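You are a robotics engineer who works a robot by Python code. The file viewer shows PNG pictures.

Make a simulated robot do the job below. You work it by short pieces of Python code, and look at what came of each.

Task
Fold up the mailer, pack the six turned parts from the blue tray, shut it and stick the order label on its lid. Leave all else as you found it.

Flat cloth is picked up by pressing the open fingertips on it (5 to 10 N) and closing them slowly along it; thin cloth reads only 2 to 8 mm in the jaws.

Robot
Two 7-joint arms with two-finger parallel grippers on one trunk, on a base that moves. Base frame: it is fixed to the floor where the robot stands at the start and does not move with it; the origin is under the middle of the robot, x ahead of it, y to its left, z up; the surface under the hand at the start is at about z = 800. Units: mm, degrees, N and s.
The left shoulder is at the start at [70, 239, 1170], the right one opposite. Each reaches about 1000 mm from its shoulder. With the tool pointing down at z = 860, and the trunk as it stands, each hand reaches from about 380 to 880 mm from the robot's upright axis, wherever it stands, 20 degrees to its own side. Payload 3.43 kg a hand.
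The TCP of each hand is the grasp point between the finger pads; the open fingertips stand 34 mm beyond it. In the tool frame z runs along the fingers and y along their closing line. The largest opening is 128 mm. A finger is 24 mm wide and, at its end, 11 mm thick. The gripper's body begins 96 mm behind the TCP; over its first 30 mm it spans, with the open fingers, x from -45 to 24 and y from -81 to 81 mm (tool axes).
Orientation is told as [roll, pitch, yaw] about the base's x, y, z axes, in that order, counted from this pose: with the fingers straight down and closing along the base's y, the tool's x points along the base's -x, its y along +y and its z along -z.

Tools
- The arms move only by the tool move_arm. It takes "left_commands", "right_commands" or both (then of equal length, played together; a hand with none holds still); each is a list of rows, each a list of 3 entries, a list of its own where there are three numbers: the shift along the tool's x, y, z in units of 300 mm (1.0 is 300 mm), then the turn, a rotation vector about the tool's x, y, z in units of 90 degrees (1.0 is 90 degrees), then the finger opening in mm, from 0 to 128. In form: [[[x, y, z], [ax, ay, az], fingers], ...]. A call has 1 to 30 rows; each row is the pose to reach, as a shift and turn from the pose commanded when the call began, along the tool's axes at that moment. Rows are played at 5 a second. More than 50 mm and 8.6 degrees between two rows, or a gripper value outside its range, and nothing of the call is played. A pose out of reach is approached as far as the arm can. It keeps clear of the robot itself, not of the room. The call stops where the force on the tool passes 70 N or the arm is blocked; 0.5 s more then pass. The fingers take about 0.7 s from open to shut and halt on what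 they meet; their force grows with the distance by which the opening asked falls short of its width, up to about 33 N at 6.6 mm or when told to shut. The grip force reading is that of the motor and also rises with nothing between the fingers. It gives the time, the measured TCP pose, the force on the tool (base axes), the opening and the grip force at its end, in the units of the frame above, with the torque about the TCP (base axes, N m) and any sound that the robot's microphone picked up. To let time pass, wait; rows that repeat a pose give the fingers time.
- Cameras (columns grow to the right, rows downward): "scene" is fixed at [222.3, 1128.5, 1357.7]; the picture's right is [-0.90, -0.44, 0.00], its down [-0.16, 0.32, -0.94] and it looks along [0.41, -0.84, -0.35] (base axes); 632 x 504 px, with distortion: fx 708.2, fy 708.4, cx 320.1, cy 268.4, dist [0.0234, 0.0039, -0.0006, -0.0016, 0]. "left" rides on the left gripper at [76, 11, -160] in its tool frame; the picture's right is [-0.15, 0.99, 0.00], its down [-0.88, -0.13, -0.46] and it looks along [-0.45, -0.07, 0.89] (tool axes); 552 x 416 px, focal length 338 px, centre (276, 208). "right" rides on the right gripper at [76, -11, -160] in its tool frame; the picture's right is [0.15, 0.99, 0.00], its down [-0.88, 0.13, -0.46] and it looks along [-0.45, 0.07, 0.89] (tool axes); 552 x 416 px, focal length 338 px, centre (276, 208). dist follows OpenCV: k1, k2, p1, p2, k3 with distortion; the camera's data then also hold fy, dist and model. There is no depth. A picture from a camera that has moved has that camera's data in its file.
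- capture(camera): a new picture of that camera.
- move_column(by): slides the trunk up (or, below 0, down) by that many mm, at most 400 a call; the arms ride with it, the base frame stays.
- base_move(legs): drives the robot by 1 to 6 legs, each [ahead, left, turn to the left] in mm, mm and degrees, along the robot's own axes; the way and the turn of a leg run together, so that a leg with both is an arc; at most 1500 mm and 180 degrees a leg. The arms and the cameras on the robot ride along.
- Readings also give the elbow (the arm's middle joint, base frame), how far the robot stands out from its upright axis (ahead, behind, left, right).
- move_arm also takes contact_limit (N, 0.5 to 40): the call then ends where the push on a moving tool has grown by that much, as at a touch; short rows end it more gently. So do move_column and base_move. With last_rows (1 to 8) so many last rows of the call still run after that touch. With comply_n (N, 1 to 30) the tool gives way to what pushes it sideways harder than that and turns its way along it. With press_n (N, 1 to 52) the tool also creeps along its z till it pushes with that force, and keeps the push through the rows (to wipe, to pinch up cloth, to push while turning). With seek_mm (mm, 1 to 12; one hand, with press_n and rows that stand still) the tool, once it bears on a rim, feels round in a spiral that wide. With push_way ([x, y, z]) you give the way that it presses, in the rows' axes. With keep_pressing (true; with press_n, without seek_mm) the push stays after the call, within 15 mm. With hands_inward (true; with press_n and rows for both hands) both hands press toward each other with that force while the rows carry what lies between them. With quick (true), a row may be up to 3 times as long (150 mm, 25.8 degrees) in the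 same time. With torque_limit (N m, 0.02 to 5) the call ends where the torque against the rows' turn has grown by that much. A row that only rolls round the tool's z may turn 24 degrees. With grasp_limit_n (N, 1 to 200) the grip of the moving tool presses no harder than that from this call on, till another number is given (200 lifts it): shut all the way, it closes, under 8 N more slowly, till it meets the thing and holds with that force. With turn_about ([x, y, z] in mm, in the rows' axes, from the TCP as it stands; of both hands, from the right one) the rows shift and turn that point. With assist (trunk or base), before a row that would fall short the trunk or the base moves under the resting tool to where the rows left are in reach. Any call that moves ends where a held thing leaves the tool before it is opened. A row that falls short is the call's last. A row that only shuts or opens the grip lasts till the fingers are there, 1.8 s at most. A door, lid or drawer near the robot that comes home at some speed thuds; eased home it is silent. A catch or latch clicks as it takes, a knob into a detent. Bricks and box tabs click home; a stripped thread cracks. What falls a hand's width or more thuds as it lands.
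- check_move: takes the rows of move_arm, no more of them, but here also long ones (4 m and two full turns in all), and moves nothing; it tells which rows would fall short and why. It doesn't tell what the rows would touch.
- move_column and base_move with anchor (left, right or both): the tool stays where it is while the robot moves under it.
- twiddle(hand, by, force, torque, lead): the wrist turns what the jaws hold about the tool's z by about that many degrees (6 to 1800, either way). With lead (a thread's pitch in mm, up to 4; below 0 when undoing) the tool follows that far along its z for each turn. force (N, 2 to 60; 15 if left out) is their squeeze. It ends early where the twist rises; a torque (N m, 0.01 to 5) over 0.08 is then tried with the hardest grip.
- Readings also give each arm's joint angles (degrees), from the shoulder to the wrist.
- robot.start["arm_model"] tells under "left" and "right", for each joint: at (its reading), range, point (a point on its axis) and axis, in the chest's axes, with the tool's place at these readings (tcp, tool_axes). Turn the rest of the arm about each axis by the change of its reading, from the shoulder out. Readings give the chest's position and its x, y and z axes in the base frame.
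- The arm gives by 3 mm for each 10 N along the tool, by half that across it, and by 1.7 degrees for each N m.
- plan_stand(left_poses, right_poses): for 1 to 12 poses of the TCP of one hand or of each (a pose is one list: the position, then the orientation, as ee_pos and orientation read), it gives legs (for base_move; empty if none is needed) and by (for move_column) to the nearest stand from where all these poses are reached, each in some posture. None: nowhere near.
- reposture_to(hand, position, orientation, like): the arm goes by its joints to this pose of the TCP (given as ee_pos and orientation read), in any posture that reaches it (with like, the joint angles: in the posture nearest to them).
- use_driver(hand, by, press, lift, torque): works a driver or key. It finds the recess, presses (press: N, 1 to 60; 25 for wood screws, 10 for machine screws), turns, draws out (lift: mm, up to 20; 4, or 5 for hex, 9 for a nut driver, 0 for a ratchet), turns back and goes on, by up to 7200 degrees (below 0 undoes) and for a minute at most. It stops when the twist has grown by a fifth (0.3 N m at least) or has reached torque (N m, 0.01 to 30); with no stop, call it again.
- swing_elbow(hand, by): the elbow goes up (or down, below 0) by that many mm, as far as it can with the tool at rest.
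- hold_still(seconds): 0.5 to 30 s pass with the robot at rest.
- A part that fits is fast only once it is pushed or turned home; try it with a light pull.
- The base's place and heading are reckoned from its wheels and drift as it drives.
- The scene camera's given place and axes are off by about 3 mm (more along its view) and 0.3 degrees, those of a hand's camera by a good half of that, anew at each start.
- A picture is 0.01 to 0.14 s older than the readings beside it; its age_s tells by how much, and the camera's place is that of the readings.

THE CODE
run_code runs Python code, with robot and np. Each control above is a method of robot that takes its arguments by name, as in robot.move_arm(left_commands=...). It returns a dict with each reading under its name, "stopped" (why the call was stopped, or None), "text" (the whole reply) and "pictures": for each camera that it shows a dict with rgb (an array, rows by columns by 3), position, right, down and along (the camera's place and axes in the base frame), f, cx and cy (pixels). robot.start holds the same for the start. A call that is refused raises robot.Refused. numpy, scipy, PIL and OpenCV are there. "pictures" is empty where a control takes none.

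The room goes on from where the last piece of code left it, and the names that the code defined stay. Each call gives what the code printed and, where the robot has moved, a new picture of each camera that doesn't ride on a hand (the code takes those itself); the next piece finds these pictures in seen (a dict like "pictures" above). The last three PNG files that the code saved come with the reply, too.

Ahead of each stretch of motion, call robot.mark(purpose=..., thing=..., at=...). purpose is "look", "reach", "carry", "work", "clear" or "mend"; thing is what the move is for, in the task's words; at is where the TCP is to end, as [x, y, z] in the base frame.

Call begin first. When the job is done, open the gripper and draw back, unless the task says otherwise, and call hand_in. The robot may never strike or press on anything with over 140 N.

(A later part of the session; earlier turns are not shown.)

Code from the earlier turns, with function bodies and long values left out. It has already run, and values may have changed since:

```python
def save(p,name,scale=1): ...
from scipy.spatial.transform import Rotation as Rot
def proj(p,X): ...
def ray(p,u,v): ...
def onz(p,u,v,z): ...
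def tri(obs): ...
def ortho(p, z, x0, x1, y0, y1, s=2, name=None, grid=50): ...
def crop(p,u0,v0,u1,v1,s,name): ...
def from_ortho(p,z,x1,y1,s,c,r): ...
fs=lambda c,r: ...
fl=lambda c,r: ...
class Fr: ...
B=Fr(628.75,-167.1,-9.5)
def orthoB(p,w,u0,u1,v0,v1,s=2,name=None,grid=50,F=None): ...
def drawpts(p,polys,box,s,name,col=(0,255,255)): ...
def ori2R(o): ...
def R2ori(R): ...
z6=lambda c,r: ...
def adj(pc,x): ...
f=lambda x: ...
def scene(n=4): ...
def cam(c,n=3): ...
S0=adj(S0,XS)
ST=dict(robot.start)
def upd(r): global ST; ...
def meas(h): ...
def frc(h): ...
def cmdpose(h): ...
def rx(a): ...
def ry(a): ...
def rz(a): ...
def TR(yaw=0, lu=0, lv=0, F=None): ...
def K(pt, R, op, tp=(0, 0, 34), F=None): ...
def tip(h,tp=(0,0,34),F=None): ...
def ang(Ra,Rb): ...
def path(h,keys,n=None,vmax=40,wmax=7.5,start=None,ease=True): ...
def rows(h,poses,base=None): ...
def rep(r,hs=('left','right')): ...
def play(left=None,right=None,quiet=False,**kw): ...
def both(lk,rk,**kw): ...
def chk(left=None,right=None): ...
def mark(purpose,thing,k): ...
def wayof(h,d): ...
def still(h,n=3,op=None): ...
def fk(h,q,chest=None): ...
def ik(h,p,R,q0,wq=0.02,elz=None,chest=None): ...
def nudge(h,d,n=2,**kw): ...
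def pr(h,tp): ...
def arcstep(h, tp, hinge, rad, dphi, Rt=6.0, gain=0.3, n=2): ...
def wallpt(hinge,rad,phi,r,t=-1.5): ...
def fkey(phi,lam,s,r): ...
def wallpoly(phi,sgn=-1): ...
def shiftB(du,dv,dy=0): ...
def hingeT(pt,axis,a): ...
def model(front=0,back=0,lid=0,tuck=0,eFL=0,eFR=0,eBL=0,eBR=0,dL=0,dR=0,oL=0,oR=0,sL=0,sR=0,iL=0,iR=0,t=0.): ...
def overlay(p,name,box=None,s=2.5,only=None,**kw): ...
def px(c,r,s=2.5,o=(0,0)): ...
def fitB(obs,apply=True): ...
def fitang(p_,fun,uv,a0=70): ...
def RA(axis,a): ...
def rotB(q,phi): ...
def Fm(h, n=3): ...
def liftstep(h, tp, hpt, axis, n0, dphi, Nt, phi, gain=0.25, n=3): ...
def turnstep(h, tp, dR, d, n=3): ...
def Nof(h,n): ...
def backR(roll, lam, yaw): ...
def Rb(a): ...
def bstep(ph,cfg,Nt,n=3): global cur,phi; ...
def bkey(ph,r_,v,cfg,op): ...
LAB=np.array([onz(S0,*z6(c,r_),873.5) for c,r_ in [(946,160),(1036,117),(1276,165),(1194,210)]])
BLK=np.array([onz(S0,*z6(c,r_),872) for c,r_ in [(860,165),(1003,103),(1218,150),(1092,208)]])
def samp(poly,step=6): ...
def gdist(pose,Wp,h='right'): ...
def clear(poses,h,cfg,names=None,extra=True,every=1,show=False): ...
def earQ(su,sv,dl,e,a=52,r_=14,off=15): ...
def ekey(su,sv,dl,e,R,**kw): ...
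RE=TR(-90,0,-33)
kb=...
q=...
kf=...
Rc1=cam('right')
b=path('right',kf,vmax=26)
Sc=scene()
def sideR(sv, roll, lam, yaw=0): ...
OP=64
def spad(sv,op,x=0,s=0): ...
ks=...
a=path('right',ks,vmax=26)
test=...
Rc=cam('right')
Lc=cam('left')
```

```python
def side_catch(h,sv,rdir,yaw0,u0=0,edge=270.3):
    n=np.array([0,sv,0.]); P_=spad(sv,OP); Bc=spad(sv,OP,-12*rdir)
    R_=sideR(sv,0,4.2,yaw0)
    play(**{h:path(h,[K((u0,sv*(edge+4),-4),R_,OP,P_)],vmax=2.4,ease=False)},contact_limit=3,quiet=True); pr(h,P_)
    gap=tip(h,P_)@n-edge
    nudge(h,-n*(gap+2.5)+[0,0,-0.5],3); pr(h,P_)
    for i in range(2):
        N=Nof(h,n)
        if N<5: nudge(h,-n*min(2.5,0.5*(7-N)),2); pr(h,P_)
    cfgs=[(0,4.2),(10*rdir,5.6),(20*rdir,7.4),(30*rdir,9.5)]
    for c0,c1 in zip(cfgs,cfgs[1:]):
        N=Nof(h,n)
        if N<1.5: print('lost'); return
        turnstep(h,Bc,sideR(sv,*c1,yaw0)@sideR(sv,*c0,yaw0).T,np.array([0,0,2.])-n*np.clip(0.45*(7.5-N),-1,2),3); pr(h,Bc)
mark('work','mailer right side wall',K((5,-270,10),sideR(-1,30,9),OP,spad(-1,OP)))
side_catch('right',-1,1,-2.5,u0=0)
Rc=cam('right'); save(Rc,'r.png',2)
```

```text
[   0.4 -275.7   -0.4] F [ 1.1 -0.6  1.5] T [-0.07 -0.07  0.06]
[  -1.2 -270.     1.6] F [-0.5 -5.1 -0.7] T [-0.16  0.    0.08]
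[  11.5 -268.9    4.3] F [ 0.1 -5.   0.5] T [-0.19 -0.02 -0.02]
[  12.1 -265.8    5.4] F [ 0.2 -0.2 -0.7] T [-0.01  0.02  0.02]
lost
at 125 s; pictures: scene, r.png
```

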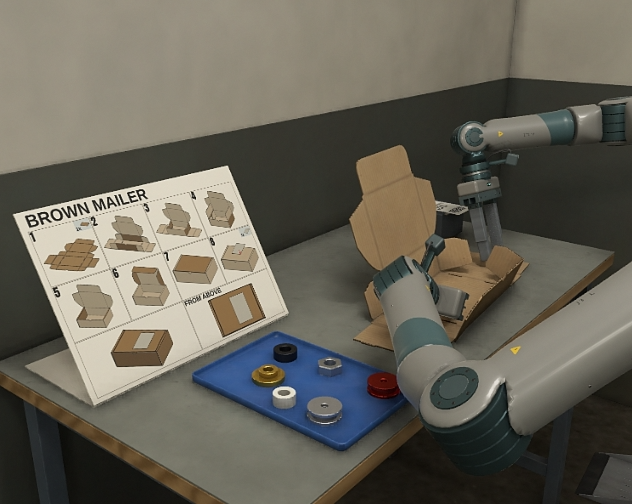

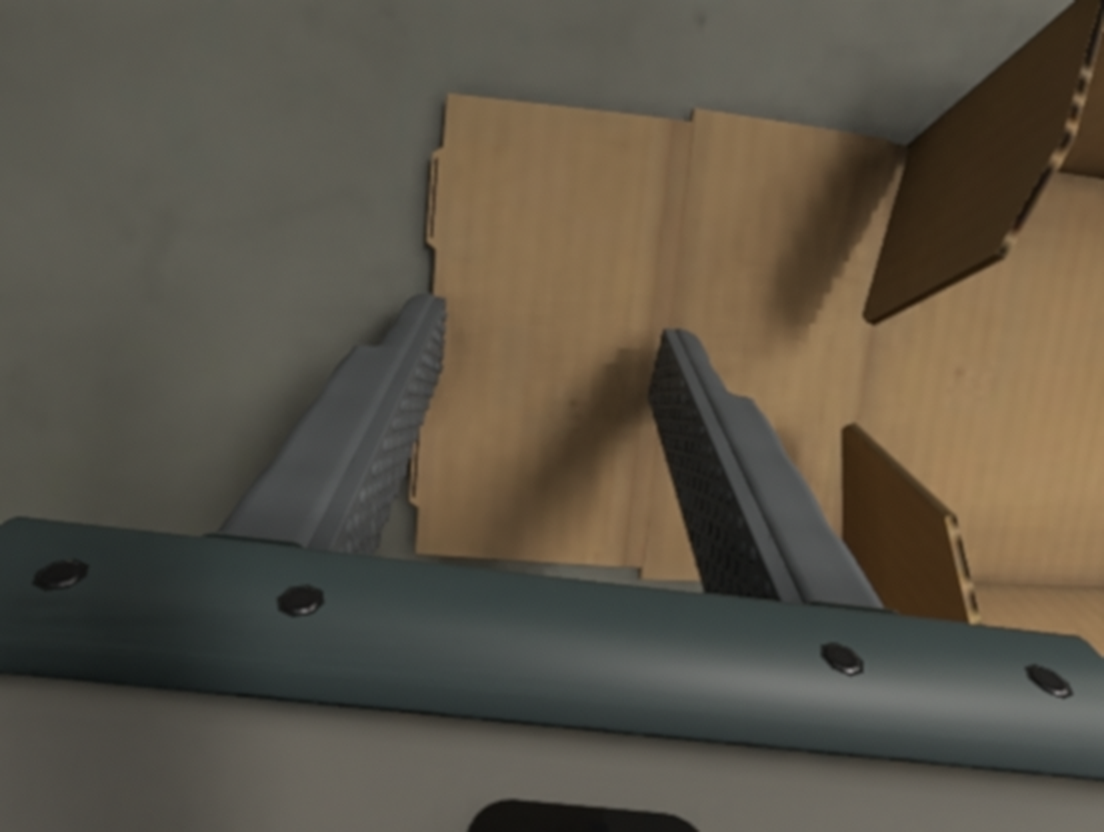

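```python
OP=84
def side_catch(h,sv,rdir,yaw0,u0=0,edge=270.3,Nt=9.5):
    n=np.array([0,sv,0.]); P_=spad(sv,OP); Bc=spad(sv,OP,-12*rdir)
    R_=sideR(sv,0,3.6,yaw0)
    play(**{h:path(h,[K((u0,sv*(edge+4),-4),R_,OP,P_)],vmax=2.4,ease=False)},contact_limit=3,quiet=True); pr(h,P_)
    gap=tip(h,P_)@n-edge
    nudge(h,-n*(gap+3.5)+[0,0,-1.0],3); pr(h,P_)
    for i in range(2):
        N=Nof(h,n)
        if N<Nt-2: nudge(h,-n*min(2.5,0.5*(Nt-N)),2); pr(h,P_)
    cfgs=[(0,3.6),(11*rdir,5),(22*rdir,6.6),(32*rdir,8.4)]
    for c0,c1 in zip(cfgs,cfgs[1:]):
        N=Nof(h,n)
        if N<1.5: print('lost'); return
        turnstep(h,Bc,sideR(sv,*c1,yaw0)@sideR(sv,*c0,yaw0).T,np.array([0,0,0.4])-n*np.clip(0.45*(Nt-N),-1,2),5); pr(h,Bc)
ks=[K((0,-274,9),sideR(-1,10,5,-2),74,spad(-1,74)),K((-1,-275,5),sideR(-1,0,3.6,-2),OP,spad(-1,OP))]
mark('mend','mailer right side wall',ks[-1])
r=play(right=path('right',ks),quiet=True)
mark('work','mailer right side wall',K((5,-270,10),sideR(-1,30,9),OP,spad(-1,OP)))
side_catch('right',-1,1,-2,u0=-1)
Rc=cam('right'); save(Rc,'r.png',2)
```

```text
[-1.100e+00 -2.748e+02  1.000e-01] F [ 1.9 -0.4  1.1] T [-0.05 -0.08  0.02]
[  -0.6 -270.6   -0.6] F [-0.  -5.4  1.3] T [-0.28 -0.    0.03]
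[  -0.4 -270.2   -0.6] F [-0.2 -7.7  0.3] T [-0.26 -0.02  0.11]
[  10.  -268.8    1.6] F [ 1.8 -9.9  0.1] T [-0.37 -0.01  0.23]
[  11.  -268.     1.7] F [ 0.5 -8.7  0.5] T [-0.27 -0.    0.22]
[   9.7 -266.5    1.8] F [-0.7 -7.4 -0.1] T [-0.19 -0.    0.14]
at 133 s; pictures: scene, r.png
```

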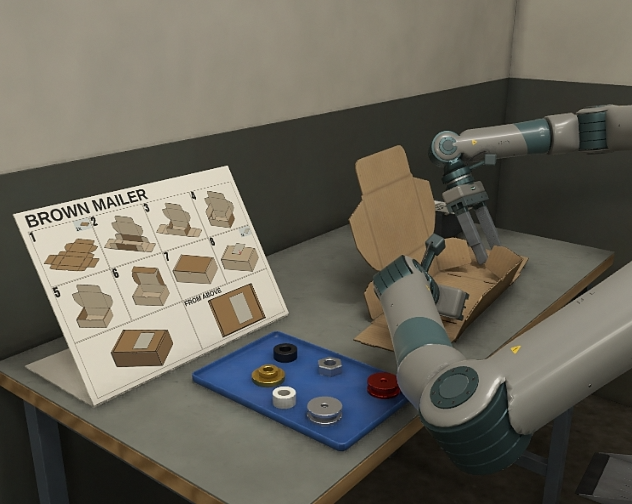

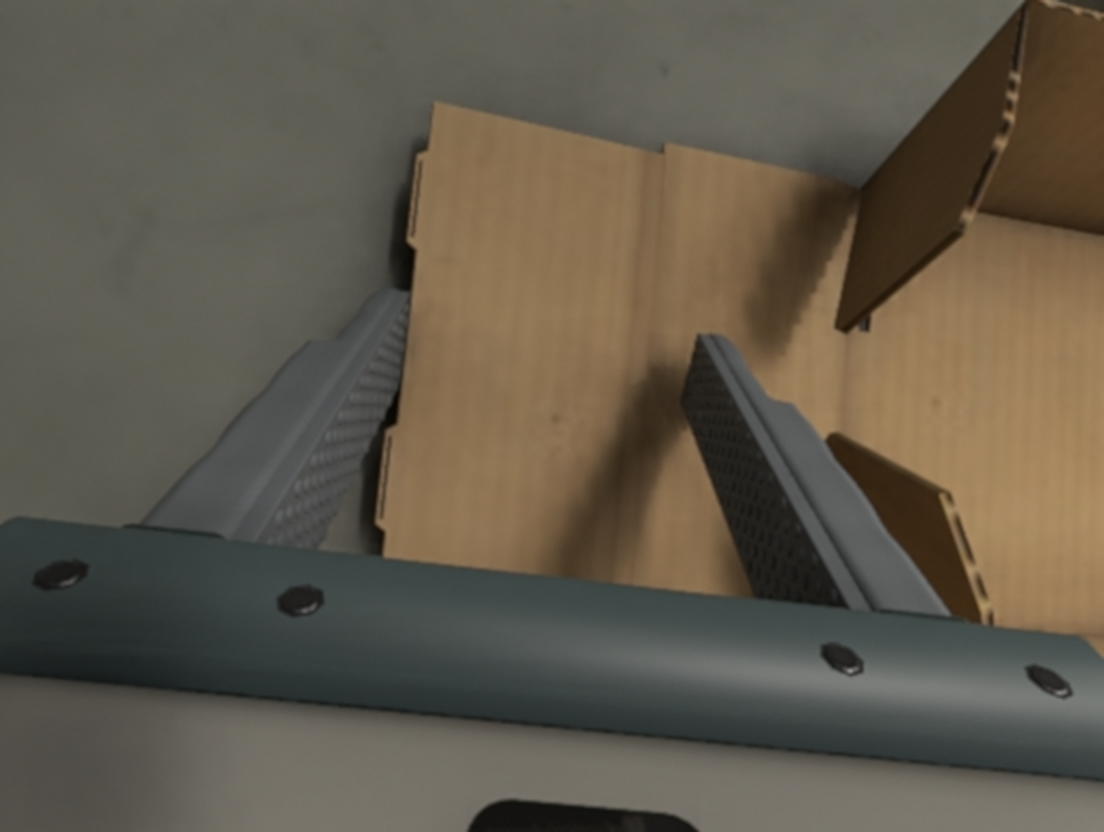

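```python
def side_raise(h,sv,rdir,yaw0,steps,cur,phi):
    Cc=spad(sv,OP,-12*rdir,12); hp=np.array([0,sv*118.5,1.3]); n=np.array([0,sv,0.])
    Rm=lambda a: Rot.from_rotvec(np.array([sv,0,0.])*np.radians(a)).as_matrix()
    for ph,cfg,Nt,nr in steps:
        q=tip(h,Cc); N=Nof(h,Rm(phi)@n)
        d=Rm(ph-phi)@(q-hp)-(q-hp)-Rm(ph)@n*np.clip(0.4*(Nt-N),-1.5,2)
        turnstep(h,Cc,sideR(sv,*cfg)@sideR(sv,*cur).T,d,nr); cur=cfg; phi=ph
        q=tip(h,Cc)-hp; F=frc(h)@B.R
        print('phi %.0f tip %.1f L %.1f N %.1f T %.1f'%(ph,np.degrees(np.arctan2(q[2],q[1]*sv)),np.hypot(q[1],q[2]),F@Rm(ph)@n,-F@Rm(ph)@[0,0,1.]),F.round(1))
        if np.linalg.norm(F)<1.0: print('lost?'); break
    return cur,phi
mark('work','mailer right side wall',K((0,-120.5,62),sideR(-1,0,0),OP,spad(-1,OP)))
cur,phi=side_raise('right',-1,1,-2,[(8,(31,14,2),7,4),(15,(28,20,3),6,4),(25,(22,24,3),4,4),(38,(15,25,3),3.5,4)],(32,8.4,-2),4)
Rc=cam('right'); save(Rc,'r.png',2)
Sc=scene(); overlay(Sc,'s.png',(300,130,600,380),4,front=66,back=68,eBR=67,eFR=67,oR=phi-6,sR=6,iR=6);
```

```text
phi 8 tip 8.0 L 147.9 N 3.7 T 0.6 [-0.5 -3.8 -0.1]
phi 15 tip 14.6 L 147.6 N 0.8 T 0.5 [ 0.4 -1.  -0.3]
phi 25 tip 24.9 L 146.5 N 1.1 T 1.5 [ 0.1 -1.6 -0.9]
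phi 38 tip 37.5 L 145.4 N 1.6 T 0.5 [ 0.8 -1.5  0.6]
at 138 s; pictures: scene, r.png, s.png
```

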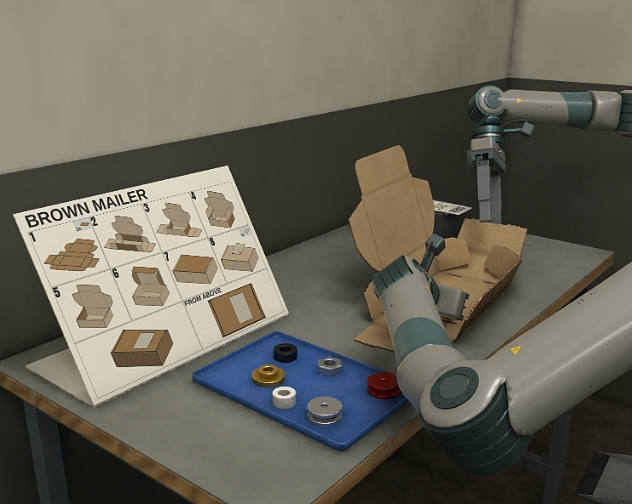

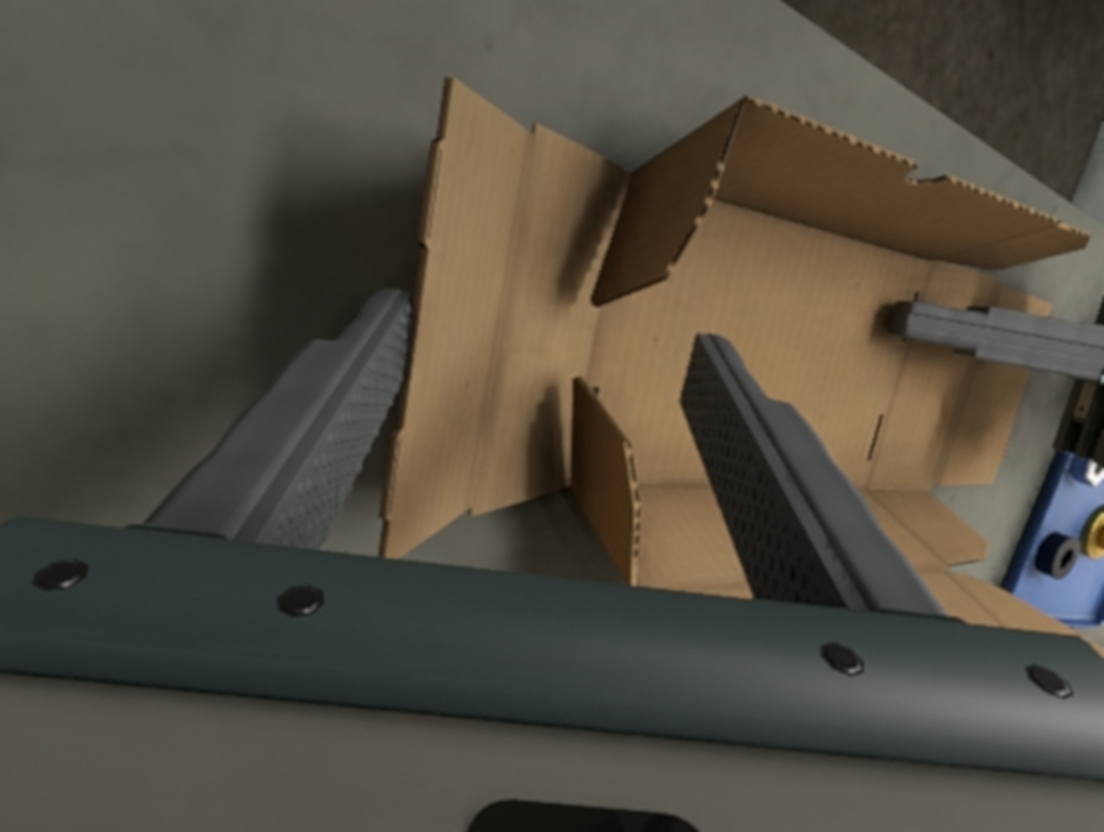

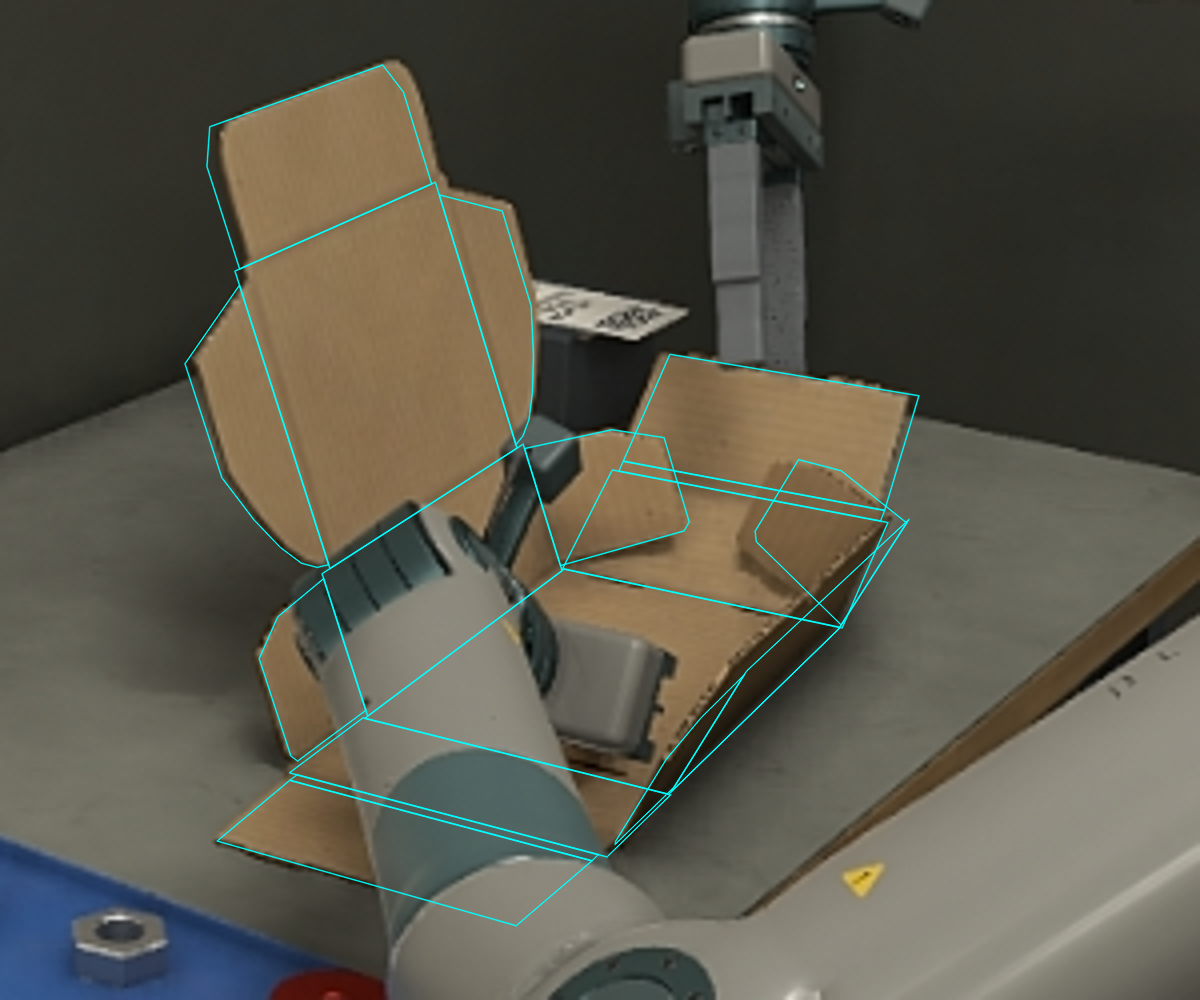

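```python
def skey(sv,ph,r_,cfg,op=None,u=0,t=-1.5): 
    op=OP if op is None else op
    return K(wallpt((u,sv*118.5,1.3),(0,sv,0),ph,r_,t),sideR(sv,*cfg),op,spad(sv,op))
q=tip('right',spad(-1,OP))-[0,-118.5,1.3]; print(np.hypot(q[1],q[2]),np.degrees(np.arctan2(q[2],-q[1])),q)
ks=[skey(-1,46,138,(10,25,2)),skey(-1,56,128,(4,24,1)),skey(-1,64,100,(0,22,0)),skey(-1,72,68,(0,16,0)),skey(-1,82,60,(0,8,0)),skey(-1,91,60,(0,0,0))]
a=path('right',ks,vmax=16); chk(right=a); clear(a,'right',dict(front=68,back=68,eBR=78,eFR=78),['eBR','eFR','dR','lid'])
r=play(right=a)
Rc=cam('right'); save(Rc,'r.png',2)
Sc=scene(); overlay(Sc,'s.png',(300,130,600,380),4,front=68,back=68,eBR=90,eFR=90,oR=90);
```

```text
138.27155421101784 35.59957439341976 [   4.07436747 -112.42930386   80.49021268]
every row is in reach
{'eFR-fm': (11.4, 10), 'eBR-fm': (11.4, 10)}
right tip [ -2.  -77.3  62. ] F(uvw) [ 0.9 -2.6 -0.9] T [-0.03 -0.    0.07] op 84.0 g 1.6 q [80, 47, -82, 117, -96, 93, -104]
 t 141.1 stopped: None ["right joints allow a turn about the tool's z of: [280.0, -60.0]"]
at 141 s; pictures: scene, r.png, s.png
```

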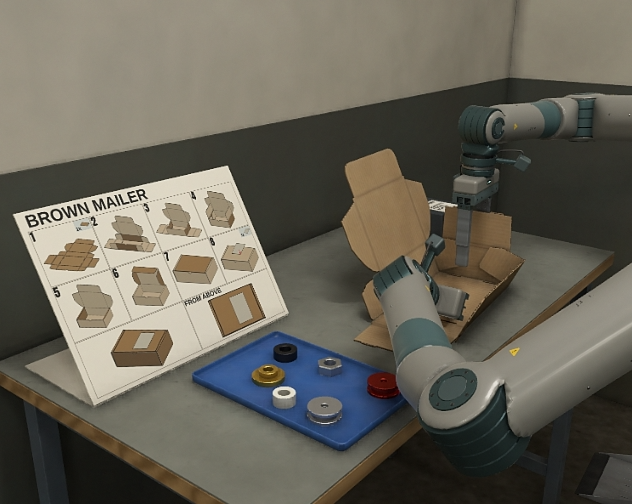

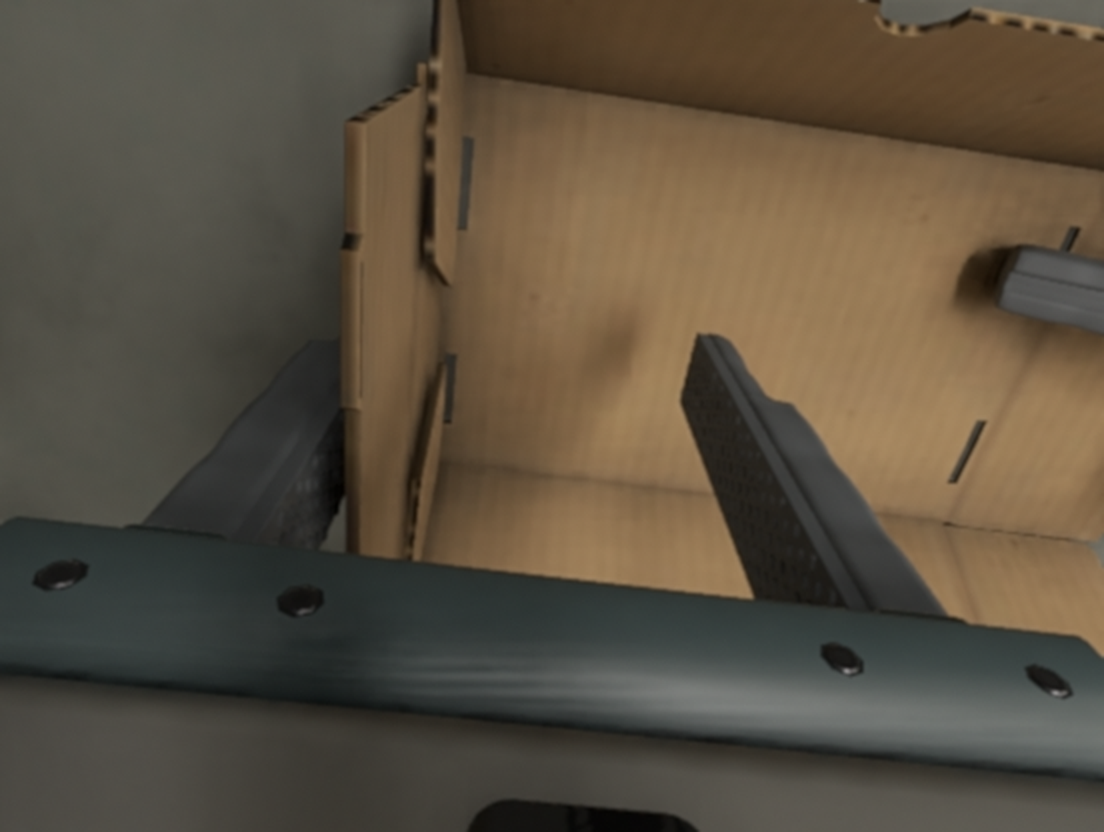

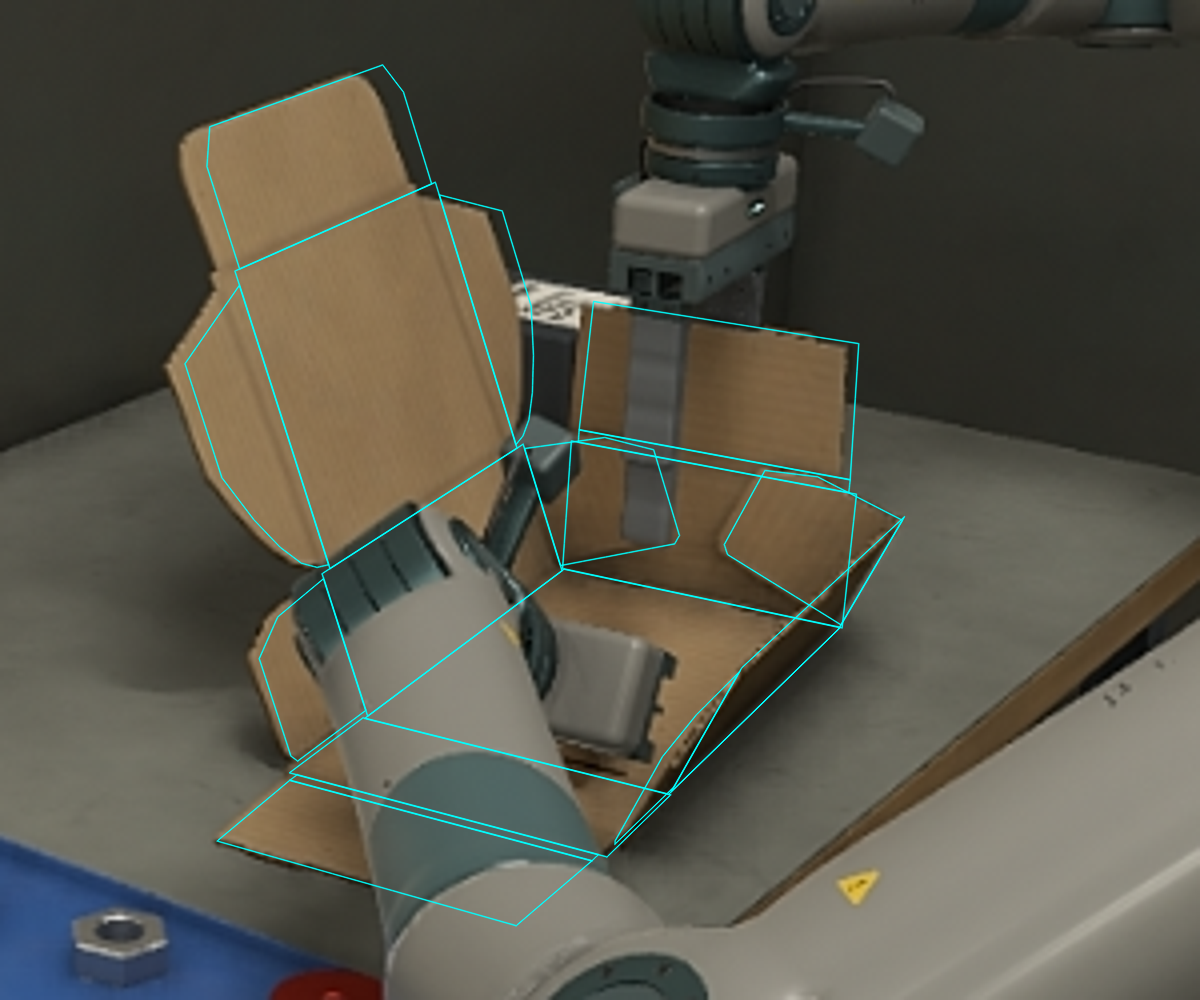

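```python
sb1=onz(S0,288,315,803); sb2=onz(S0,94,405,803); eb=(sb2-sb1)/np.linalg.norm(sb2-sb1)
def onplane(p,u,v,P0_,n): d=ray(p,u,v); return p['position']+d*((P0_-p['position'])@n)/(d@n)
st1=onplane(S0,228,166,sb1,eb); SHEET=np.array([sb1,sb2,sb2+st1-sb1,st1]); print(B.L(SHEET).round(0).tolist())
TRAY=np.array([onz(S0,u_,v_,812) for u_,v_ in [(276,332),(419,386),(342,447),(193,376)]]); print(B.L(TRAY).round(0).tolist())
def clear(poses,h,cfg,names=None,extra=True,every=1,thr=18):
    m=model(**cfg); ob={k_:B.W(samp(v_)) for k_,v_ in m.items() if names is None or k_ in names}
    if extra: ob['label']=samp(LAB); ob['block']=samp(BLK); ob['sheet']=samp(SHEET,12); ob['tray']=samp(TRAY+[0,0,22],10)
    best={}
    for i,ps_ in list(enumerate(poses))[::every]:
        for k_,Wp in ob.items():
            for part,d in gdist(ps_,Wp,h).items():
                if d<best.get((k_,part),(1e9,))[0]: best[(k_,part)]=(round(float(d),1),i)
    print({f'{k_[0]}-{k_[1]}':v_ for k_,v_ in sorted(best.items(),key=lambda x:x[1]) if v_[0]<thr})
rk1=[K((0,-140,100),sideR(-1,0,6),OP,spad(-1,OP)),K((0,-176,142),sideR(-1,0,10),OP,spad(-1,OP)),K((0,-176,172),sideR(-1,0,10,-10),60,spad(-1,60))]
RH=TR(-90,0,-25)
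rk2=[K((0,-95,140),TR(-55,0,-18),10),K((0,-62,70),TR(-85,0,-24),0),K((0,-52,14),RH,0)]
a=path('right',rk1+rk2,vmax=34); print(len(a)); chk(right=a)
clear(a[8:],'right',dict(front=68,back=63,eBR=75,eFR=75,oR=50,sR=3,iR=3))
lk=[K((-30,100,45),TR(90,0,54),0),K((40,215,60),TR(90,0,40),0),K((128,226,45),TR(90,0,33),0),K((134,182,24),TR(90,0,33),0)]
b=path('left',lk,vmax=34); print(len(b)); chk(left=b); clear(b,'left',dict(front=68,back=63))
```

```text
[[224.0, 251.0, 3.0], [281.0, 661.0, 3.0], [428.0, 641.0, 264.0], [371.0, 231.0, 264.0]]
[[190.0, 337.0, 12.0], [-100.0, 370.0, 12.0], [-82.0, 566.0, 12.0], [207.0, 532.0, 12.0]]
18
every row is in reach
{'base-fp': (8.4, 9), 'base-fm': (8.4, 9)}
11
every row is in reach
{'base-fp': (14.5, 0), 'base-fm': (14.5, 0), 'eBL-fp': (17.5, 10)}
at 141 s; pictures: scene
```

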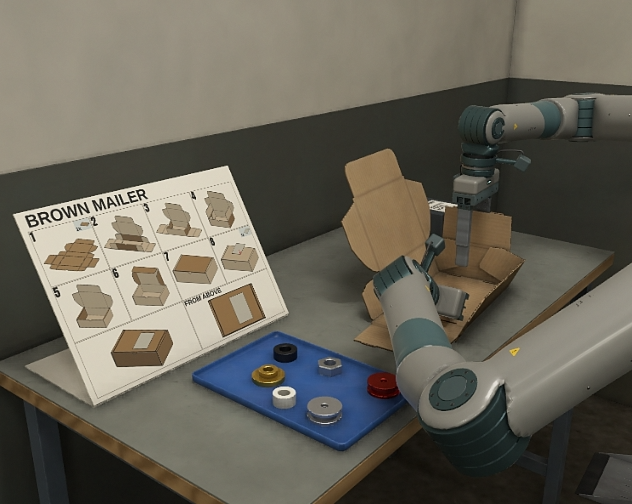

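```python
mark('reach','mailer base (hold down)',rk2[-1])
r=play(right=a,quiet=True)
r=play(right=still('right',4),press_n=32,push_way=wayof('right',(0,0,-1)),keep_pressing=True)
b=path('left',lk,vmax=34)
mark('reach','mailer back left ear',lk[-1])
r=play(left=b)
Rc=cam('right'); overlay(Rc,'r.png',front=68,back=63,eBR=75,eFR=75,oR=50,t=1.3)
Lc=cam('left'); overlay(Lc,'l.png',front=68,back=63,eBR=75,eFR=75,oR=50,t=1.3)
Sc=scene(); overlay(Sc,'s.png',(260,100,600,380),3.5,front=68,back=63,eBR=75,eFR=75,oR=50);
```

```text
right tip [ -0.1 -50.8   6.6] F(uvw) [-3.5 -1.8 28. ] T [0.02 0.15 0.03] op 0.0 g 25.7 q [68, 57, -80, 114, -92, 64, -30]
 t 146.5 stopped: None ["right joints allow a turn about the tool's z of: [200.0, -140.0]"]
left tip [134.7 182.   11.4] F(uvw) [-0.8  0.7  0.5] T [0.01 0.   0.02] op 0.0 g 24.8 q [69, 21, -70, 69, -86, 75, -55]
 t 149.8 stopped: None ["left joints allow a turn about the tool's z of: [110.0, -230.0]"]
at 150 s; pictures: scene, r.png, l.png, s.png
```

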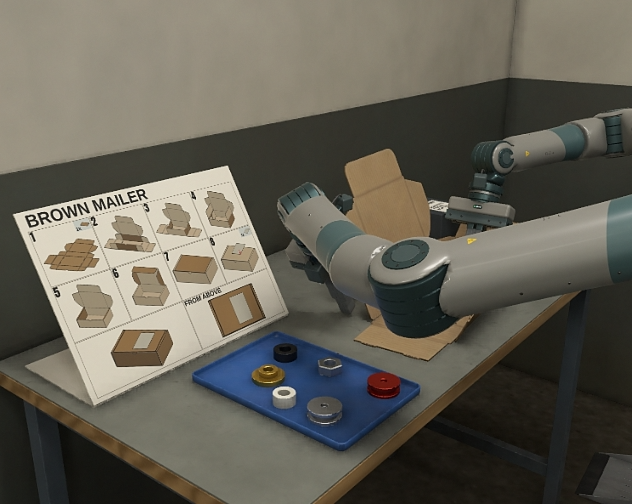

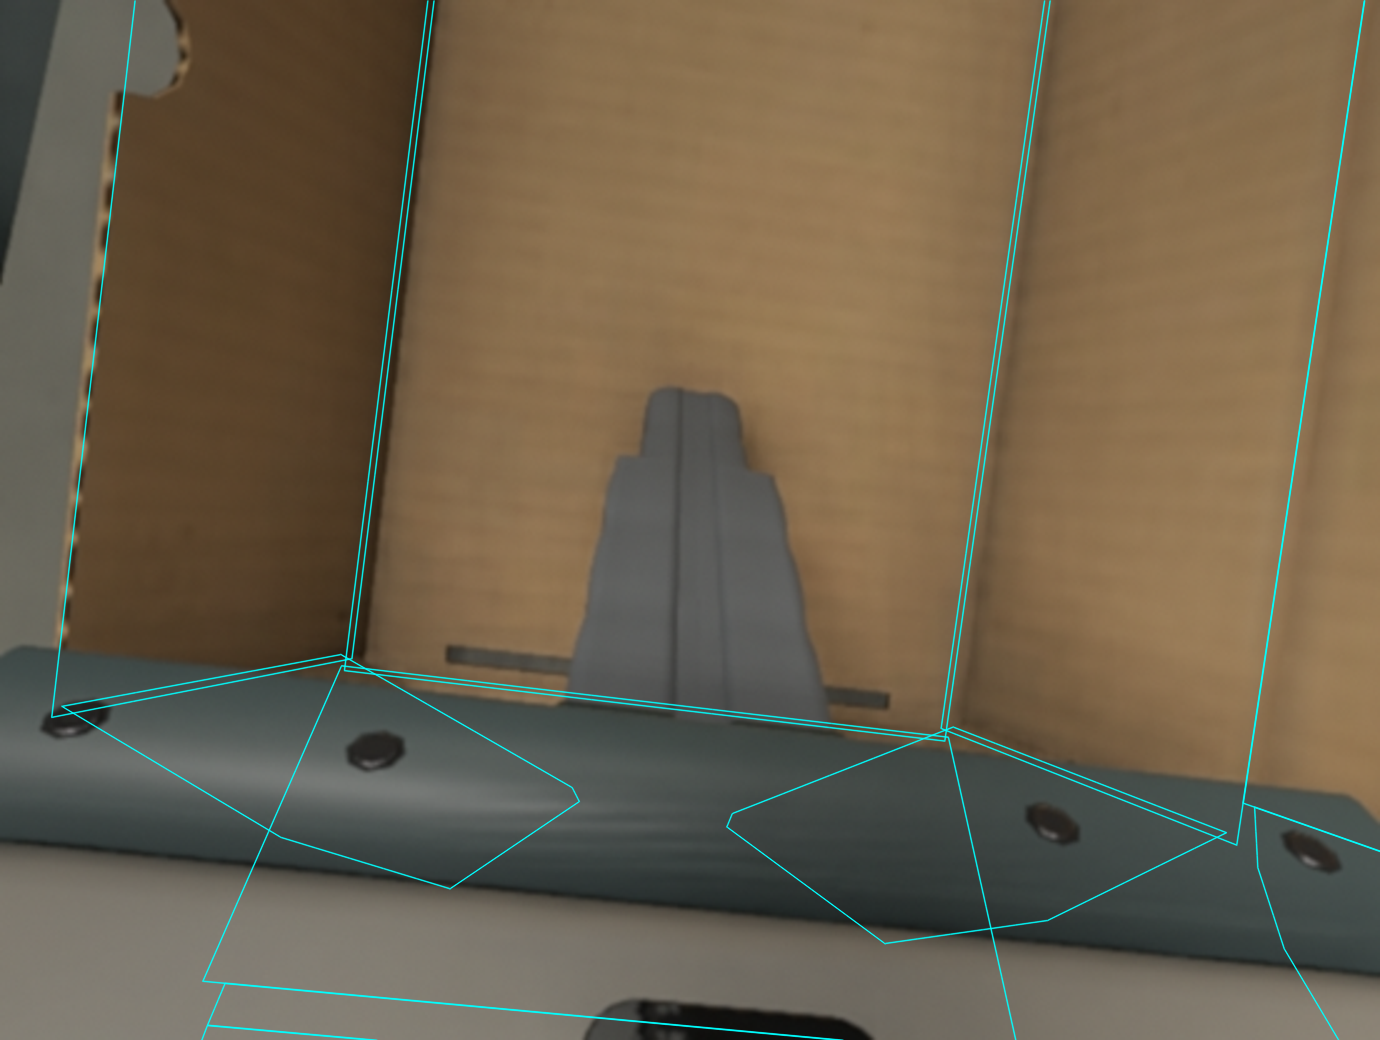

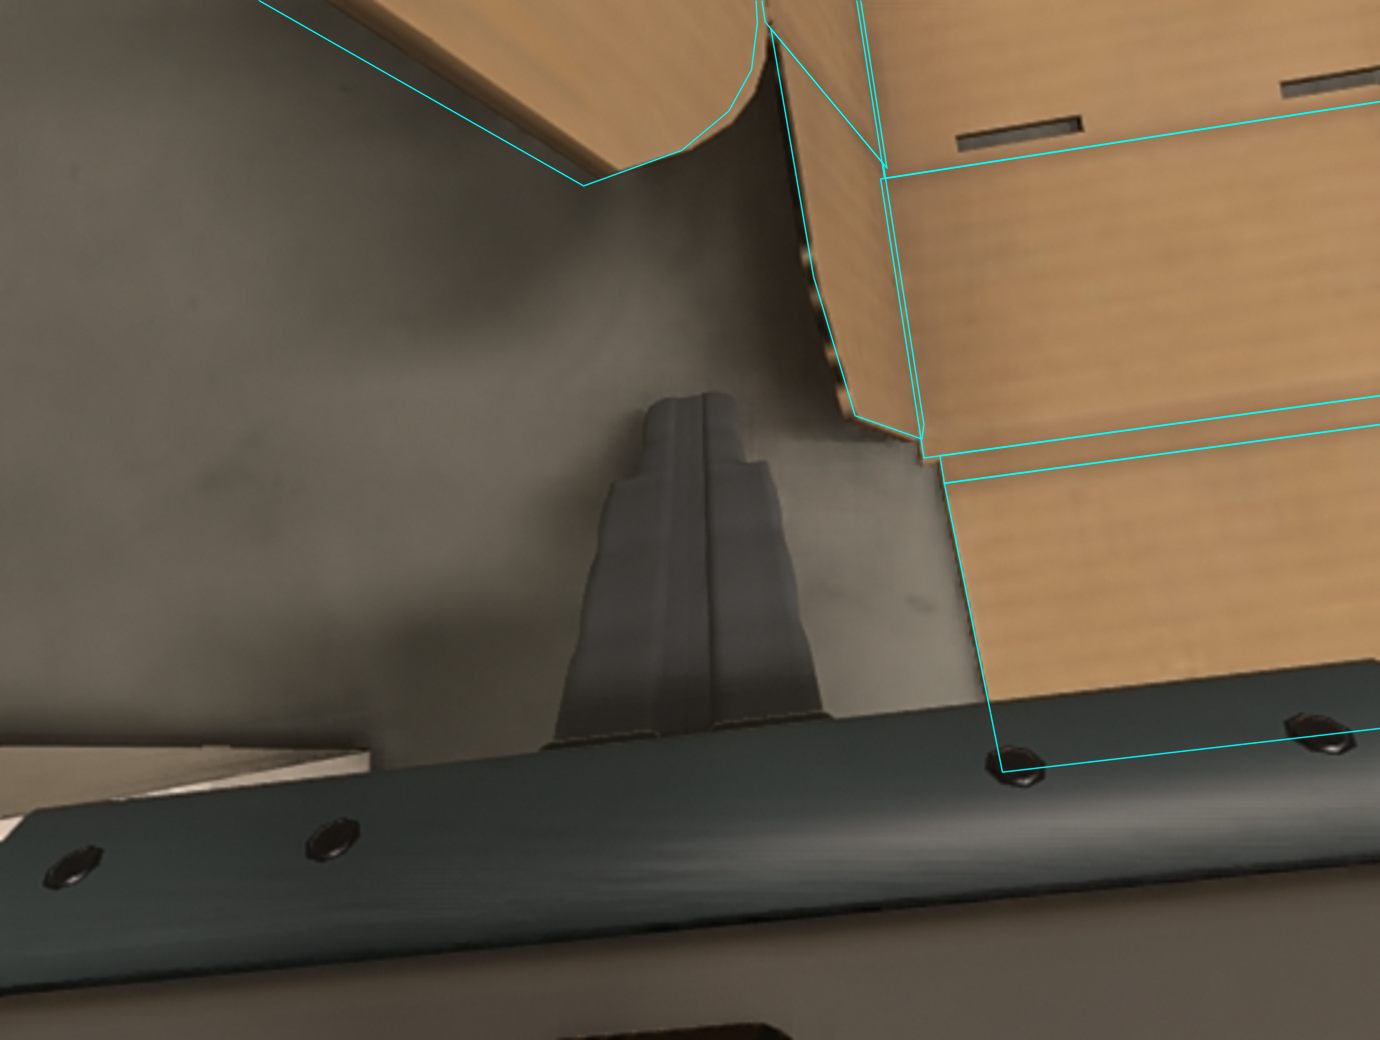

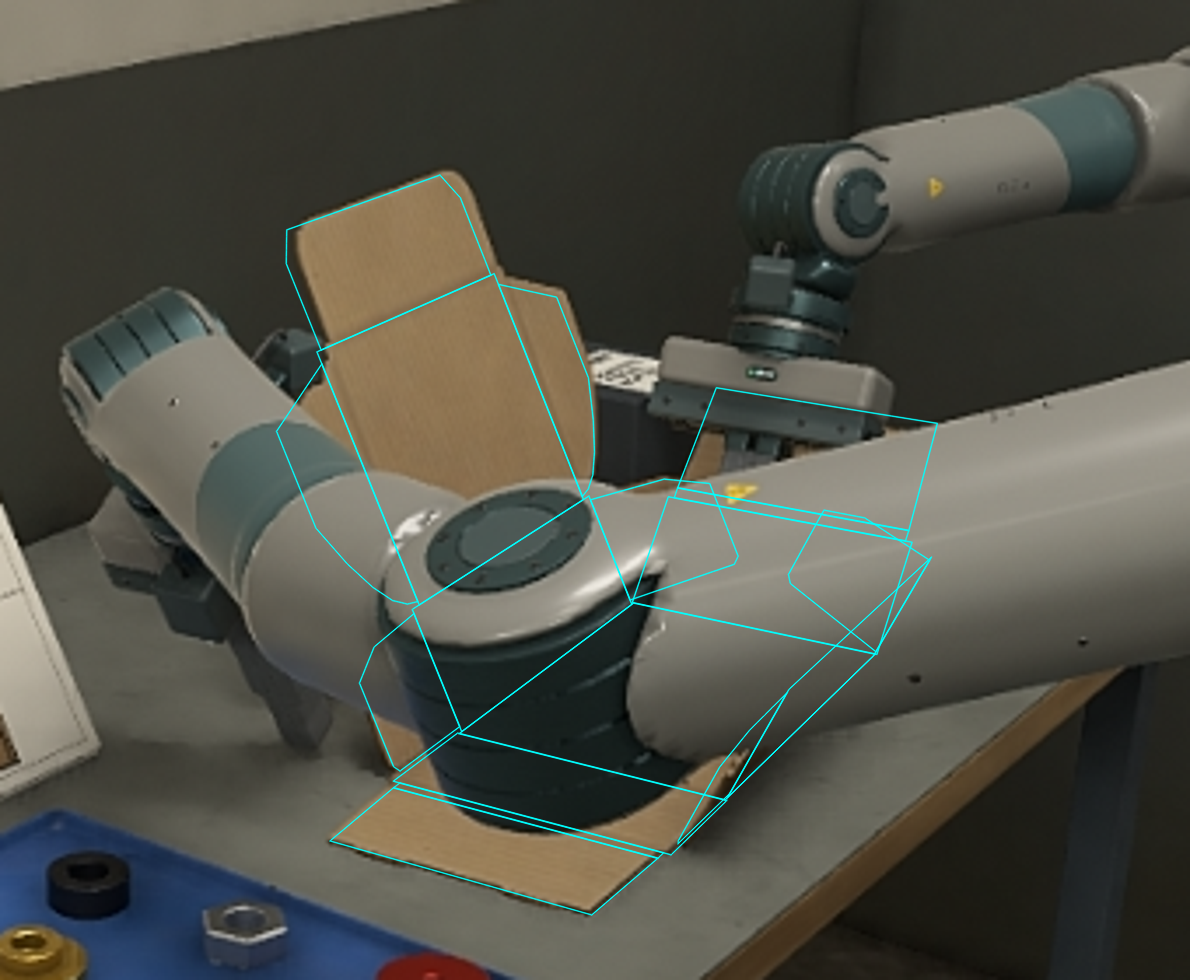

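```python
kb=[K((124,180,22),TR(90,0,33),0)]+[ekey(1,1,dl,e,TR(90+y_,lu,lv)) for dl,e,y_,lu,lv in [(16,15,0,0,33),(12,45,8,-3,30),(15,75,16,-6,26),(20,105,24,-8,22),(25,136,30,-8,20)]]
a=path('left',kb,vmax=24); chk(left=a); clear(a,'left',dict(front=67,back=66),['lid','dL','tuck','back','front','eFL','oL','iL','base'],thr=12)
mark('work','mailer back left ear',kb[-1])
r=play(left=a); Lc1=cam('left'); save(Lc1,'l1.png',1.5)
kf=[ekey(1,1,22,100,TR(108,-4,18)),K((22,160,24),TR(100,2,12),0),K((-20,203,24),TR(92,6,6),0),K((-85,214,22),TR(90,6,3),0),K((-138,176,20),TR(90,4,3),0)]+[ekey(-1,1,dl,e,TR(90-y_,lu,lv),off=o_) for dl,e,y_,lu,lv,o_ in [(20,10,0,2,4,24),(17,45,8,2,8,21),(20,75,16,3,12,16),(24,105,24,4,15,15),(28,135,30,4,15,15)]]
b=path('left',kf,vmax=26); chk(left=b)
mark('work','mailer front left ear',kf[-1])
r=play(left=b); Lc=cam('left'); save(Lc,'l.png',1.5)
```

```text
every row is in reach
{'oL-fm': (9.5, 3), 'oL-fp': (9.7, 3)}
left tip [38.4 89.  27.1] F(uvw) [-0.4  1.5  0. ] T [0.02 0.01 0.01] op 0.0 g 24.2 q [71, 18, -78, 99, -108, 77, 9]
 t 152.2 stopped: None ["left joints allow a turn about the tool's z of: [180.0, -190.0]"]
every row is in reach
left tip [-41.6  87.9  28.7] F(uvw) [-0.1  1.3 -0.1] T [0.03 0.   0.  ] op 0.0 g 24.7 q [74, 17, -82, 103, -97, 83, -42]
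 t 156.4 stopped: None ["left joints allow a turn about the tool's z of: [130.0, -220.0]"]
at 157 s; pictures: scene, l1.png, l.png
```

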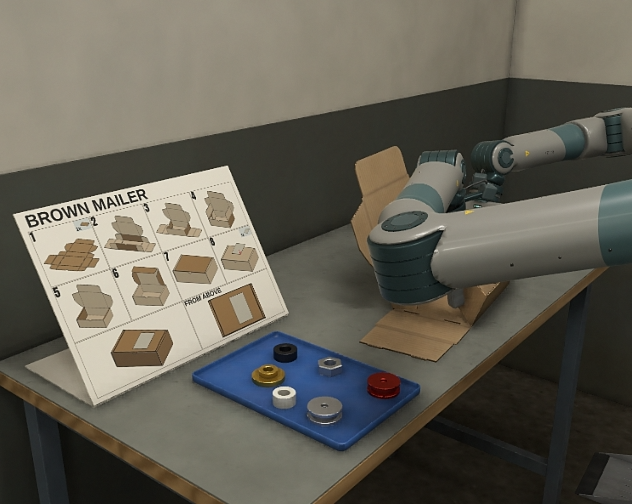

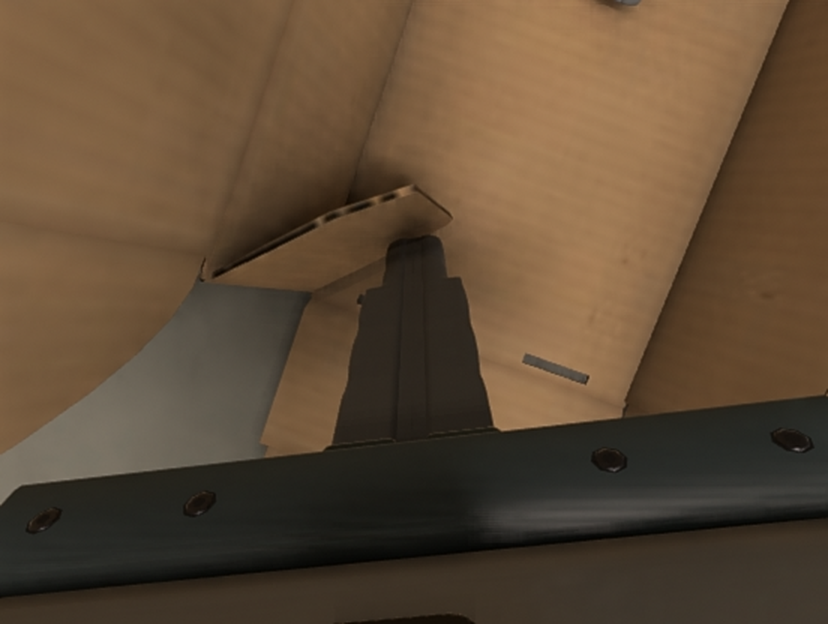

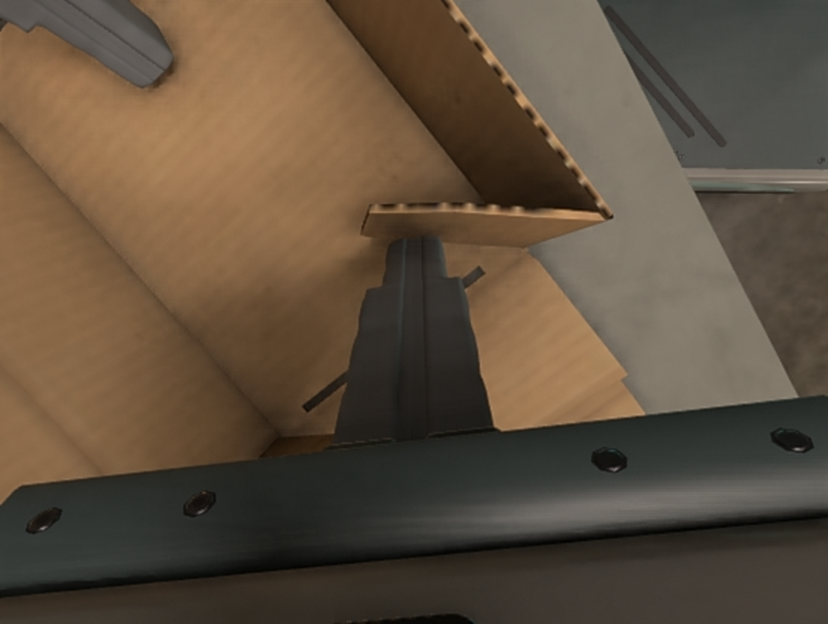

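```python
ks=[ekey(-1,1,22,100,TR(62,3,12)),K((-32,160,30),TR(50,2,8),0),K((-15,215,36),TR(22,0,6),36),K((0,277,8),sideR(1,0,3.6,2),OP,spad(1,OP))]
a=path('left',ks,vmax=26); chk(left=a)
test=[K((10,270,3),sideR(1,32,8.4,2),OP,spad(1,OP,-12))]+[K(wallpt((10,118.5,1.3),(0,1,0),ph,152),sideR(1,ro,la),OP,spad(1,OP,-12,8)) for ph,ro,la in [(8,31,14),(15,28,20),(25,22,24),(38,15,25),(50,6,24),(65,0,22),(88,0,2)]]
clear(test,'left',dict(front=67,back=67,eBL=66,eFL=66),['eBL','eFL','dL','lid','tuck'])
mark('reach','mailer left side wall',ks[-1])
r=play(left=a); Lc=cam('left'); overlay(Lc,'l.png',front=67,back=67,eBL=66,eFL=66,t=1.3); orthoB(Lc,2.6,-100,100,120,320,4,'ob.png',20);
```

```text
every row is in reach
{'dL-body': (0.7, 0)}
left tip [  2.4 232.7   9.2] F(uvw) [-0.   0.3 -0.2] T [0.   0.   0.01] op 84.0 g 0.1 q [78, 28, -88, 102, -100, 85, -111]
 t 159.5 stopped: None ["left joints allow a turn about the tool's z of: [60.0, -290.0]"]
at 159 s; pictures: scene, l.png, ob.png
```

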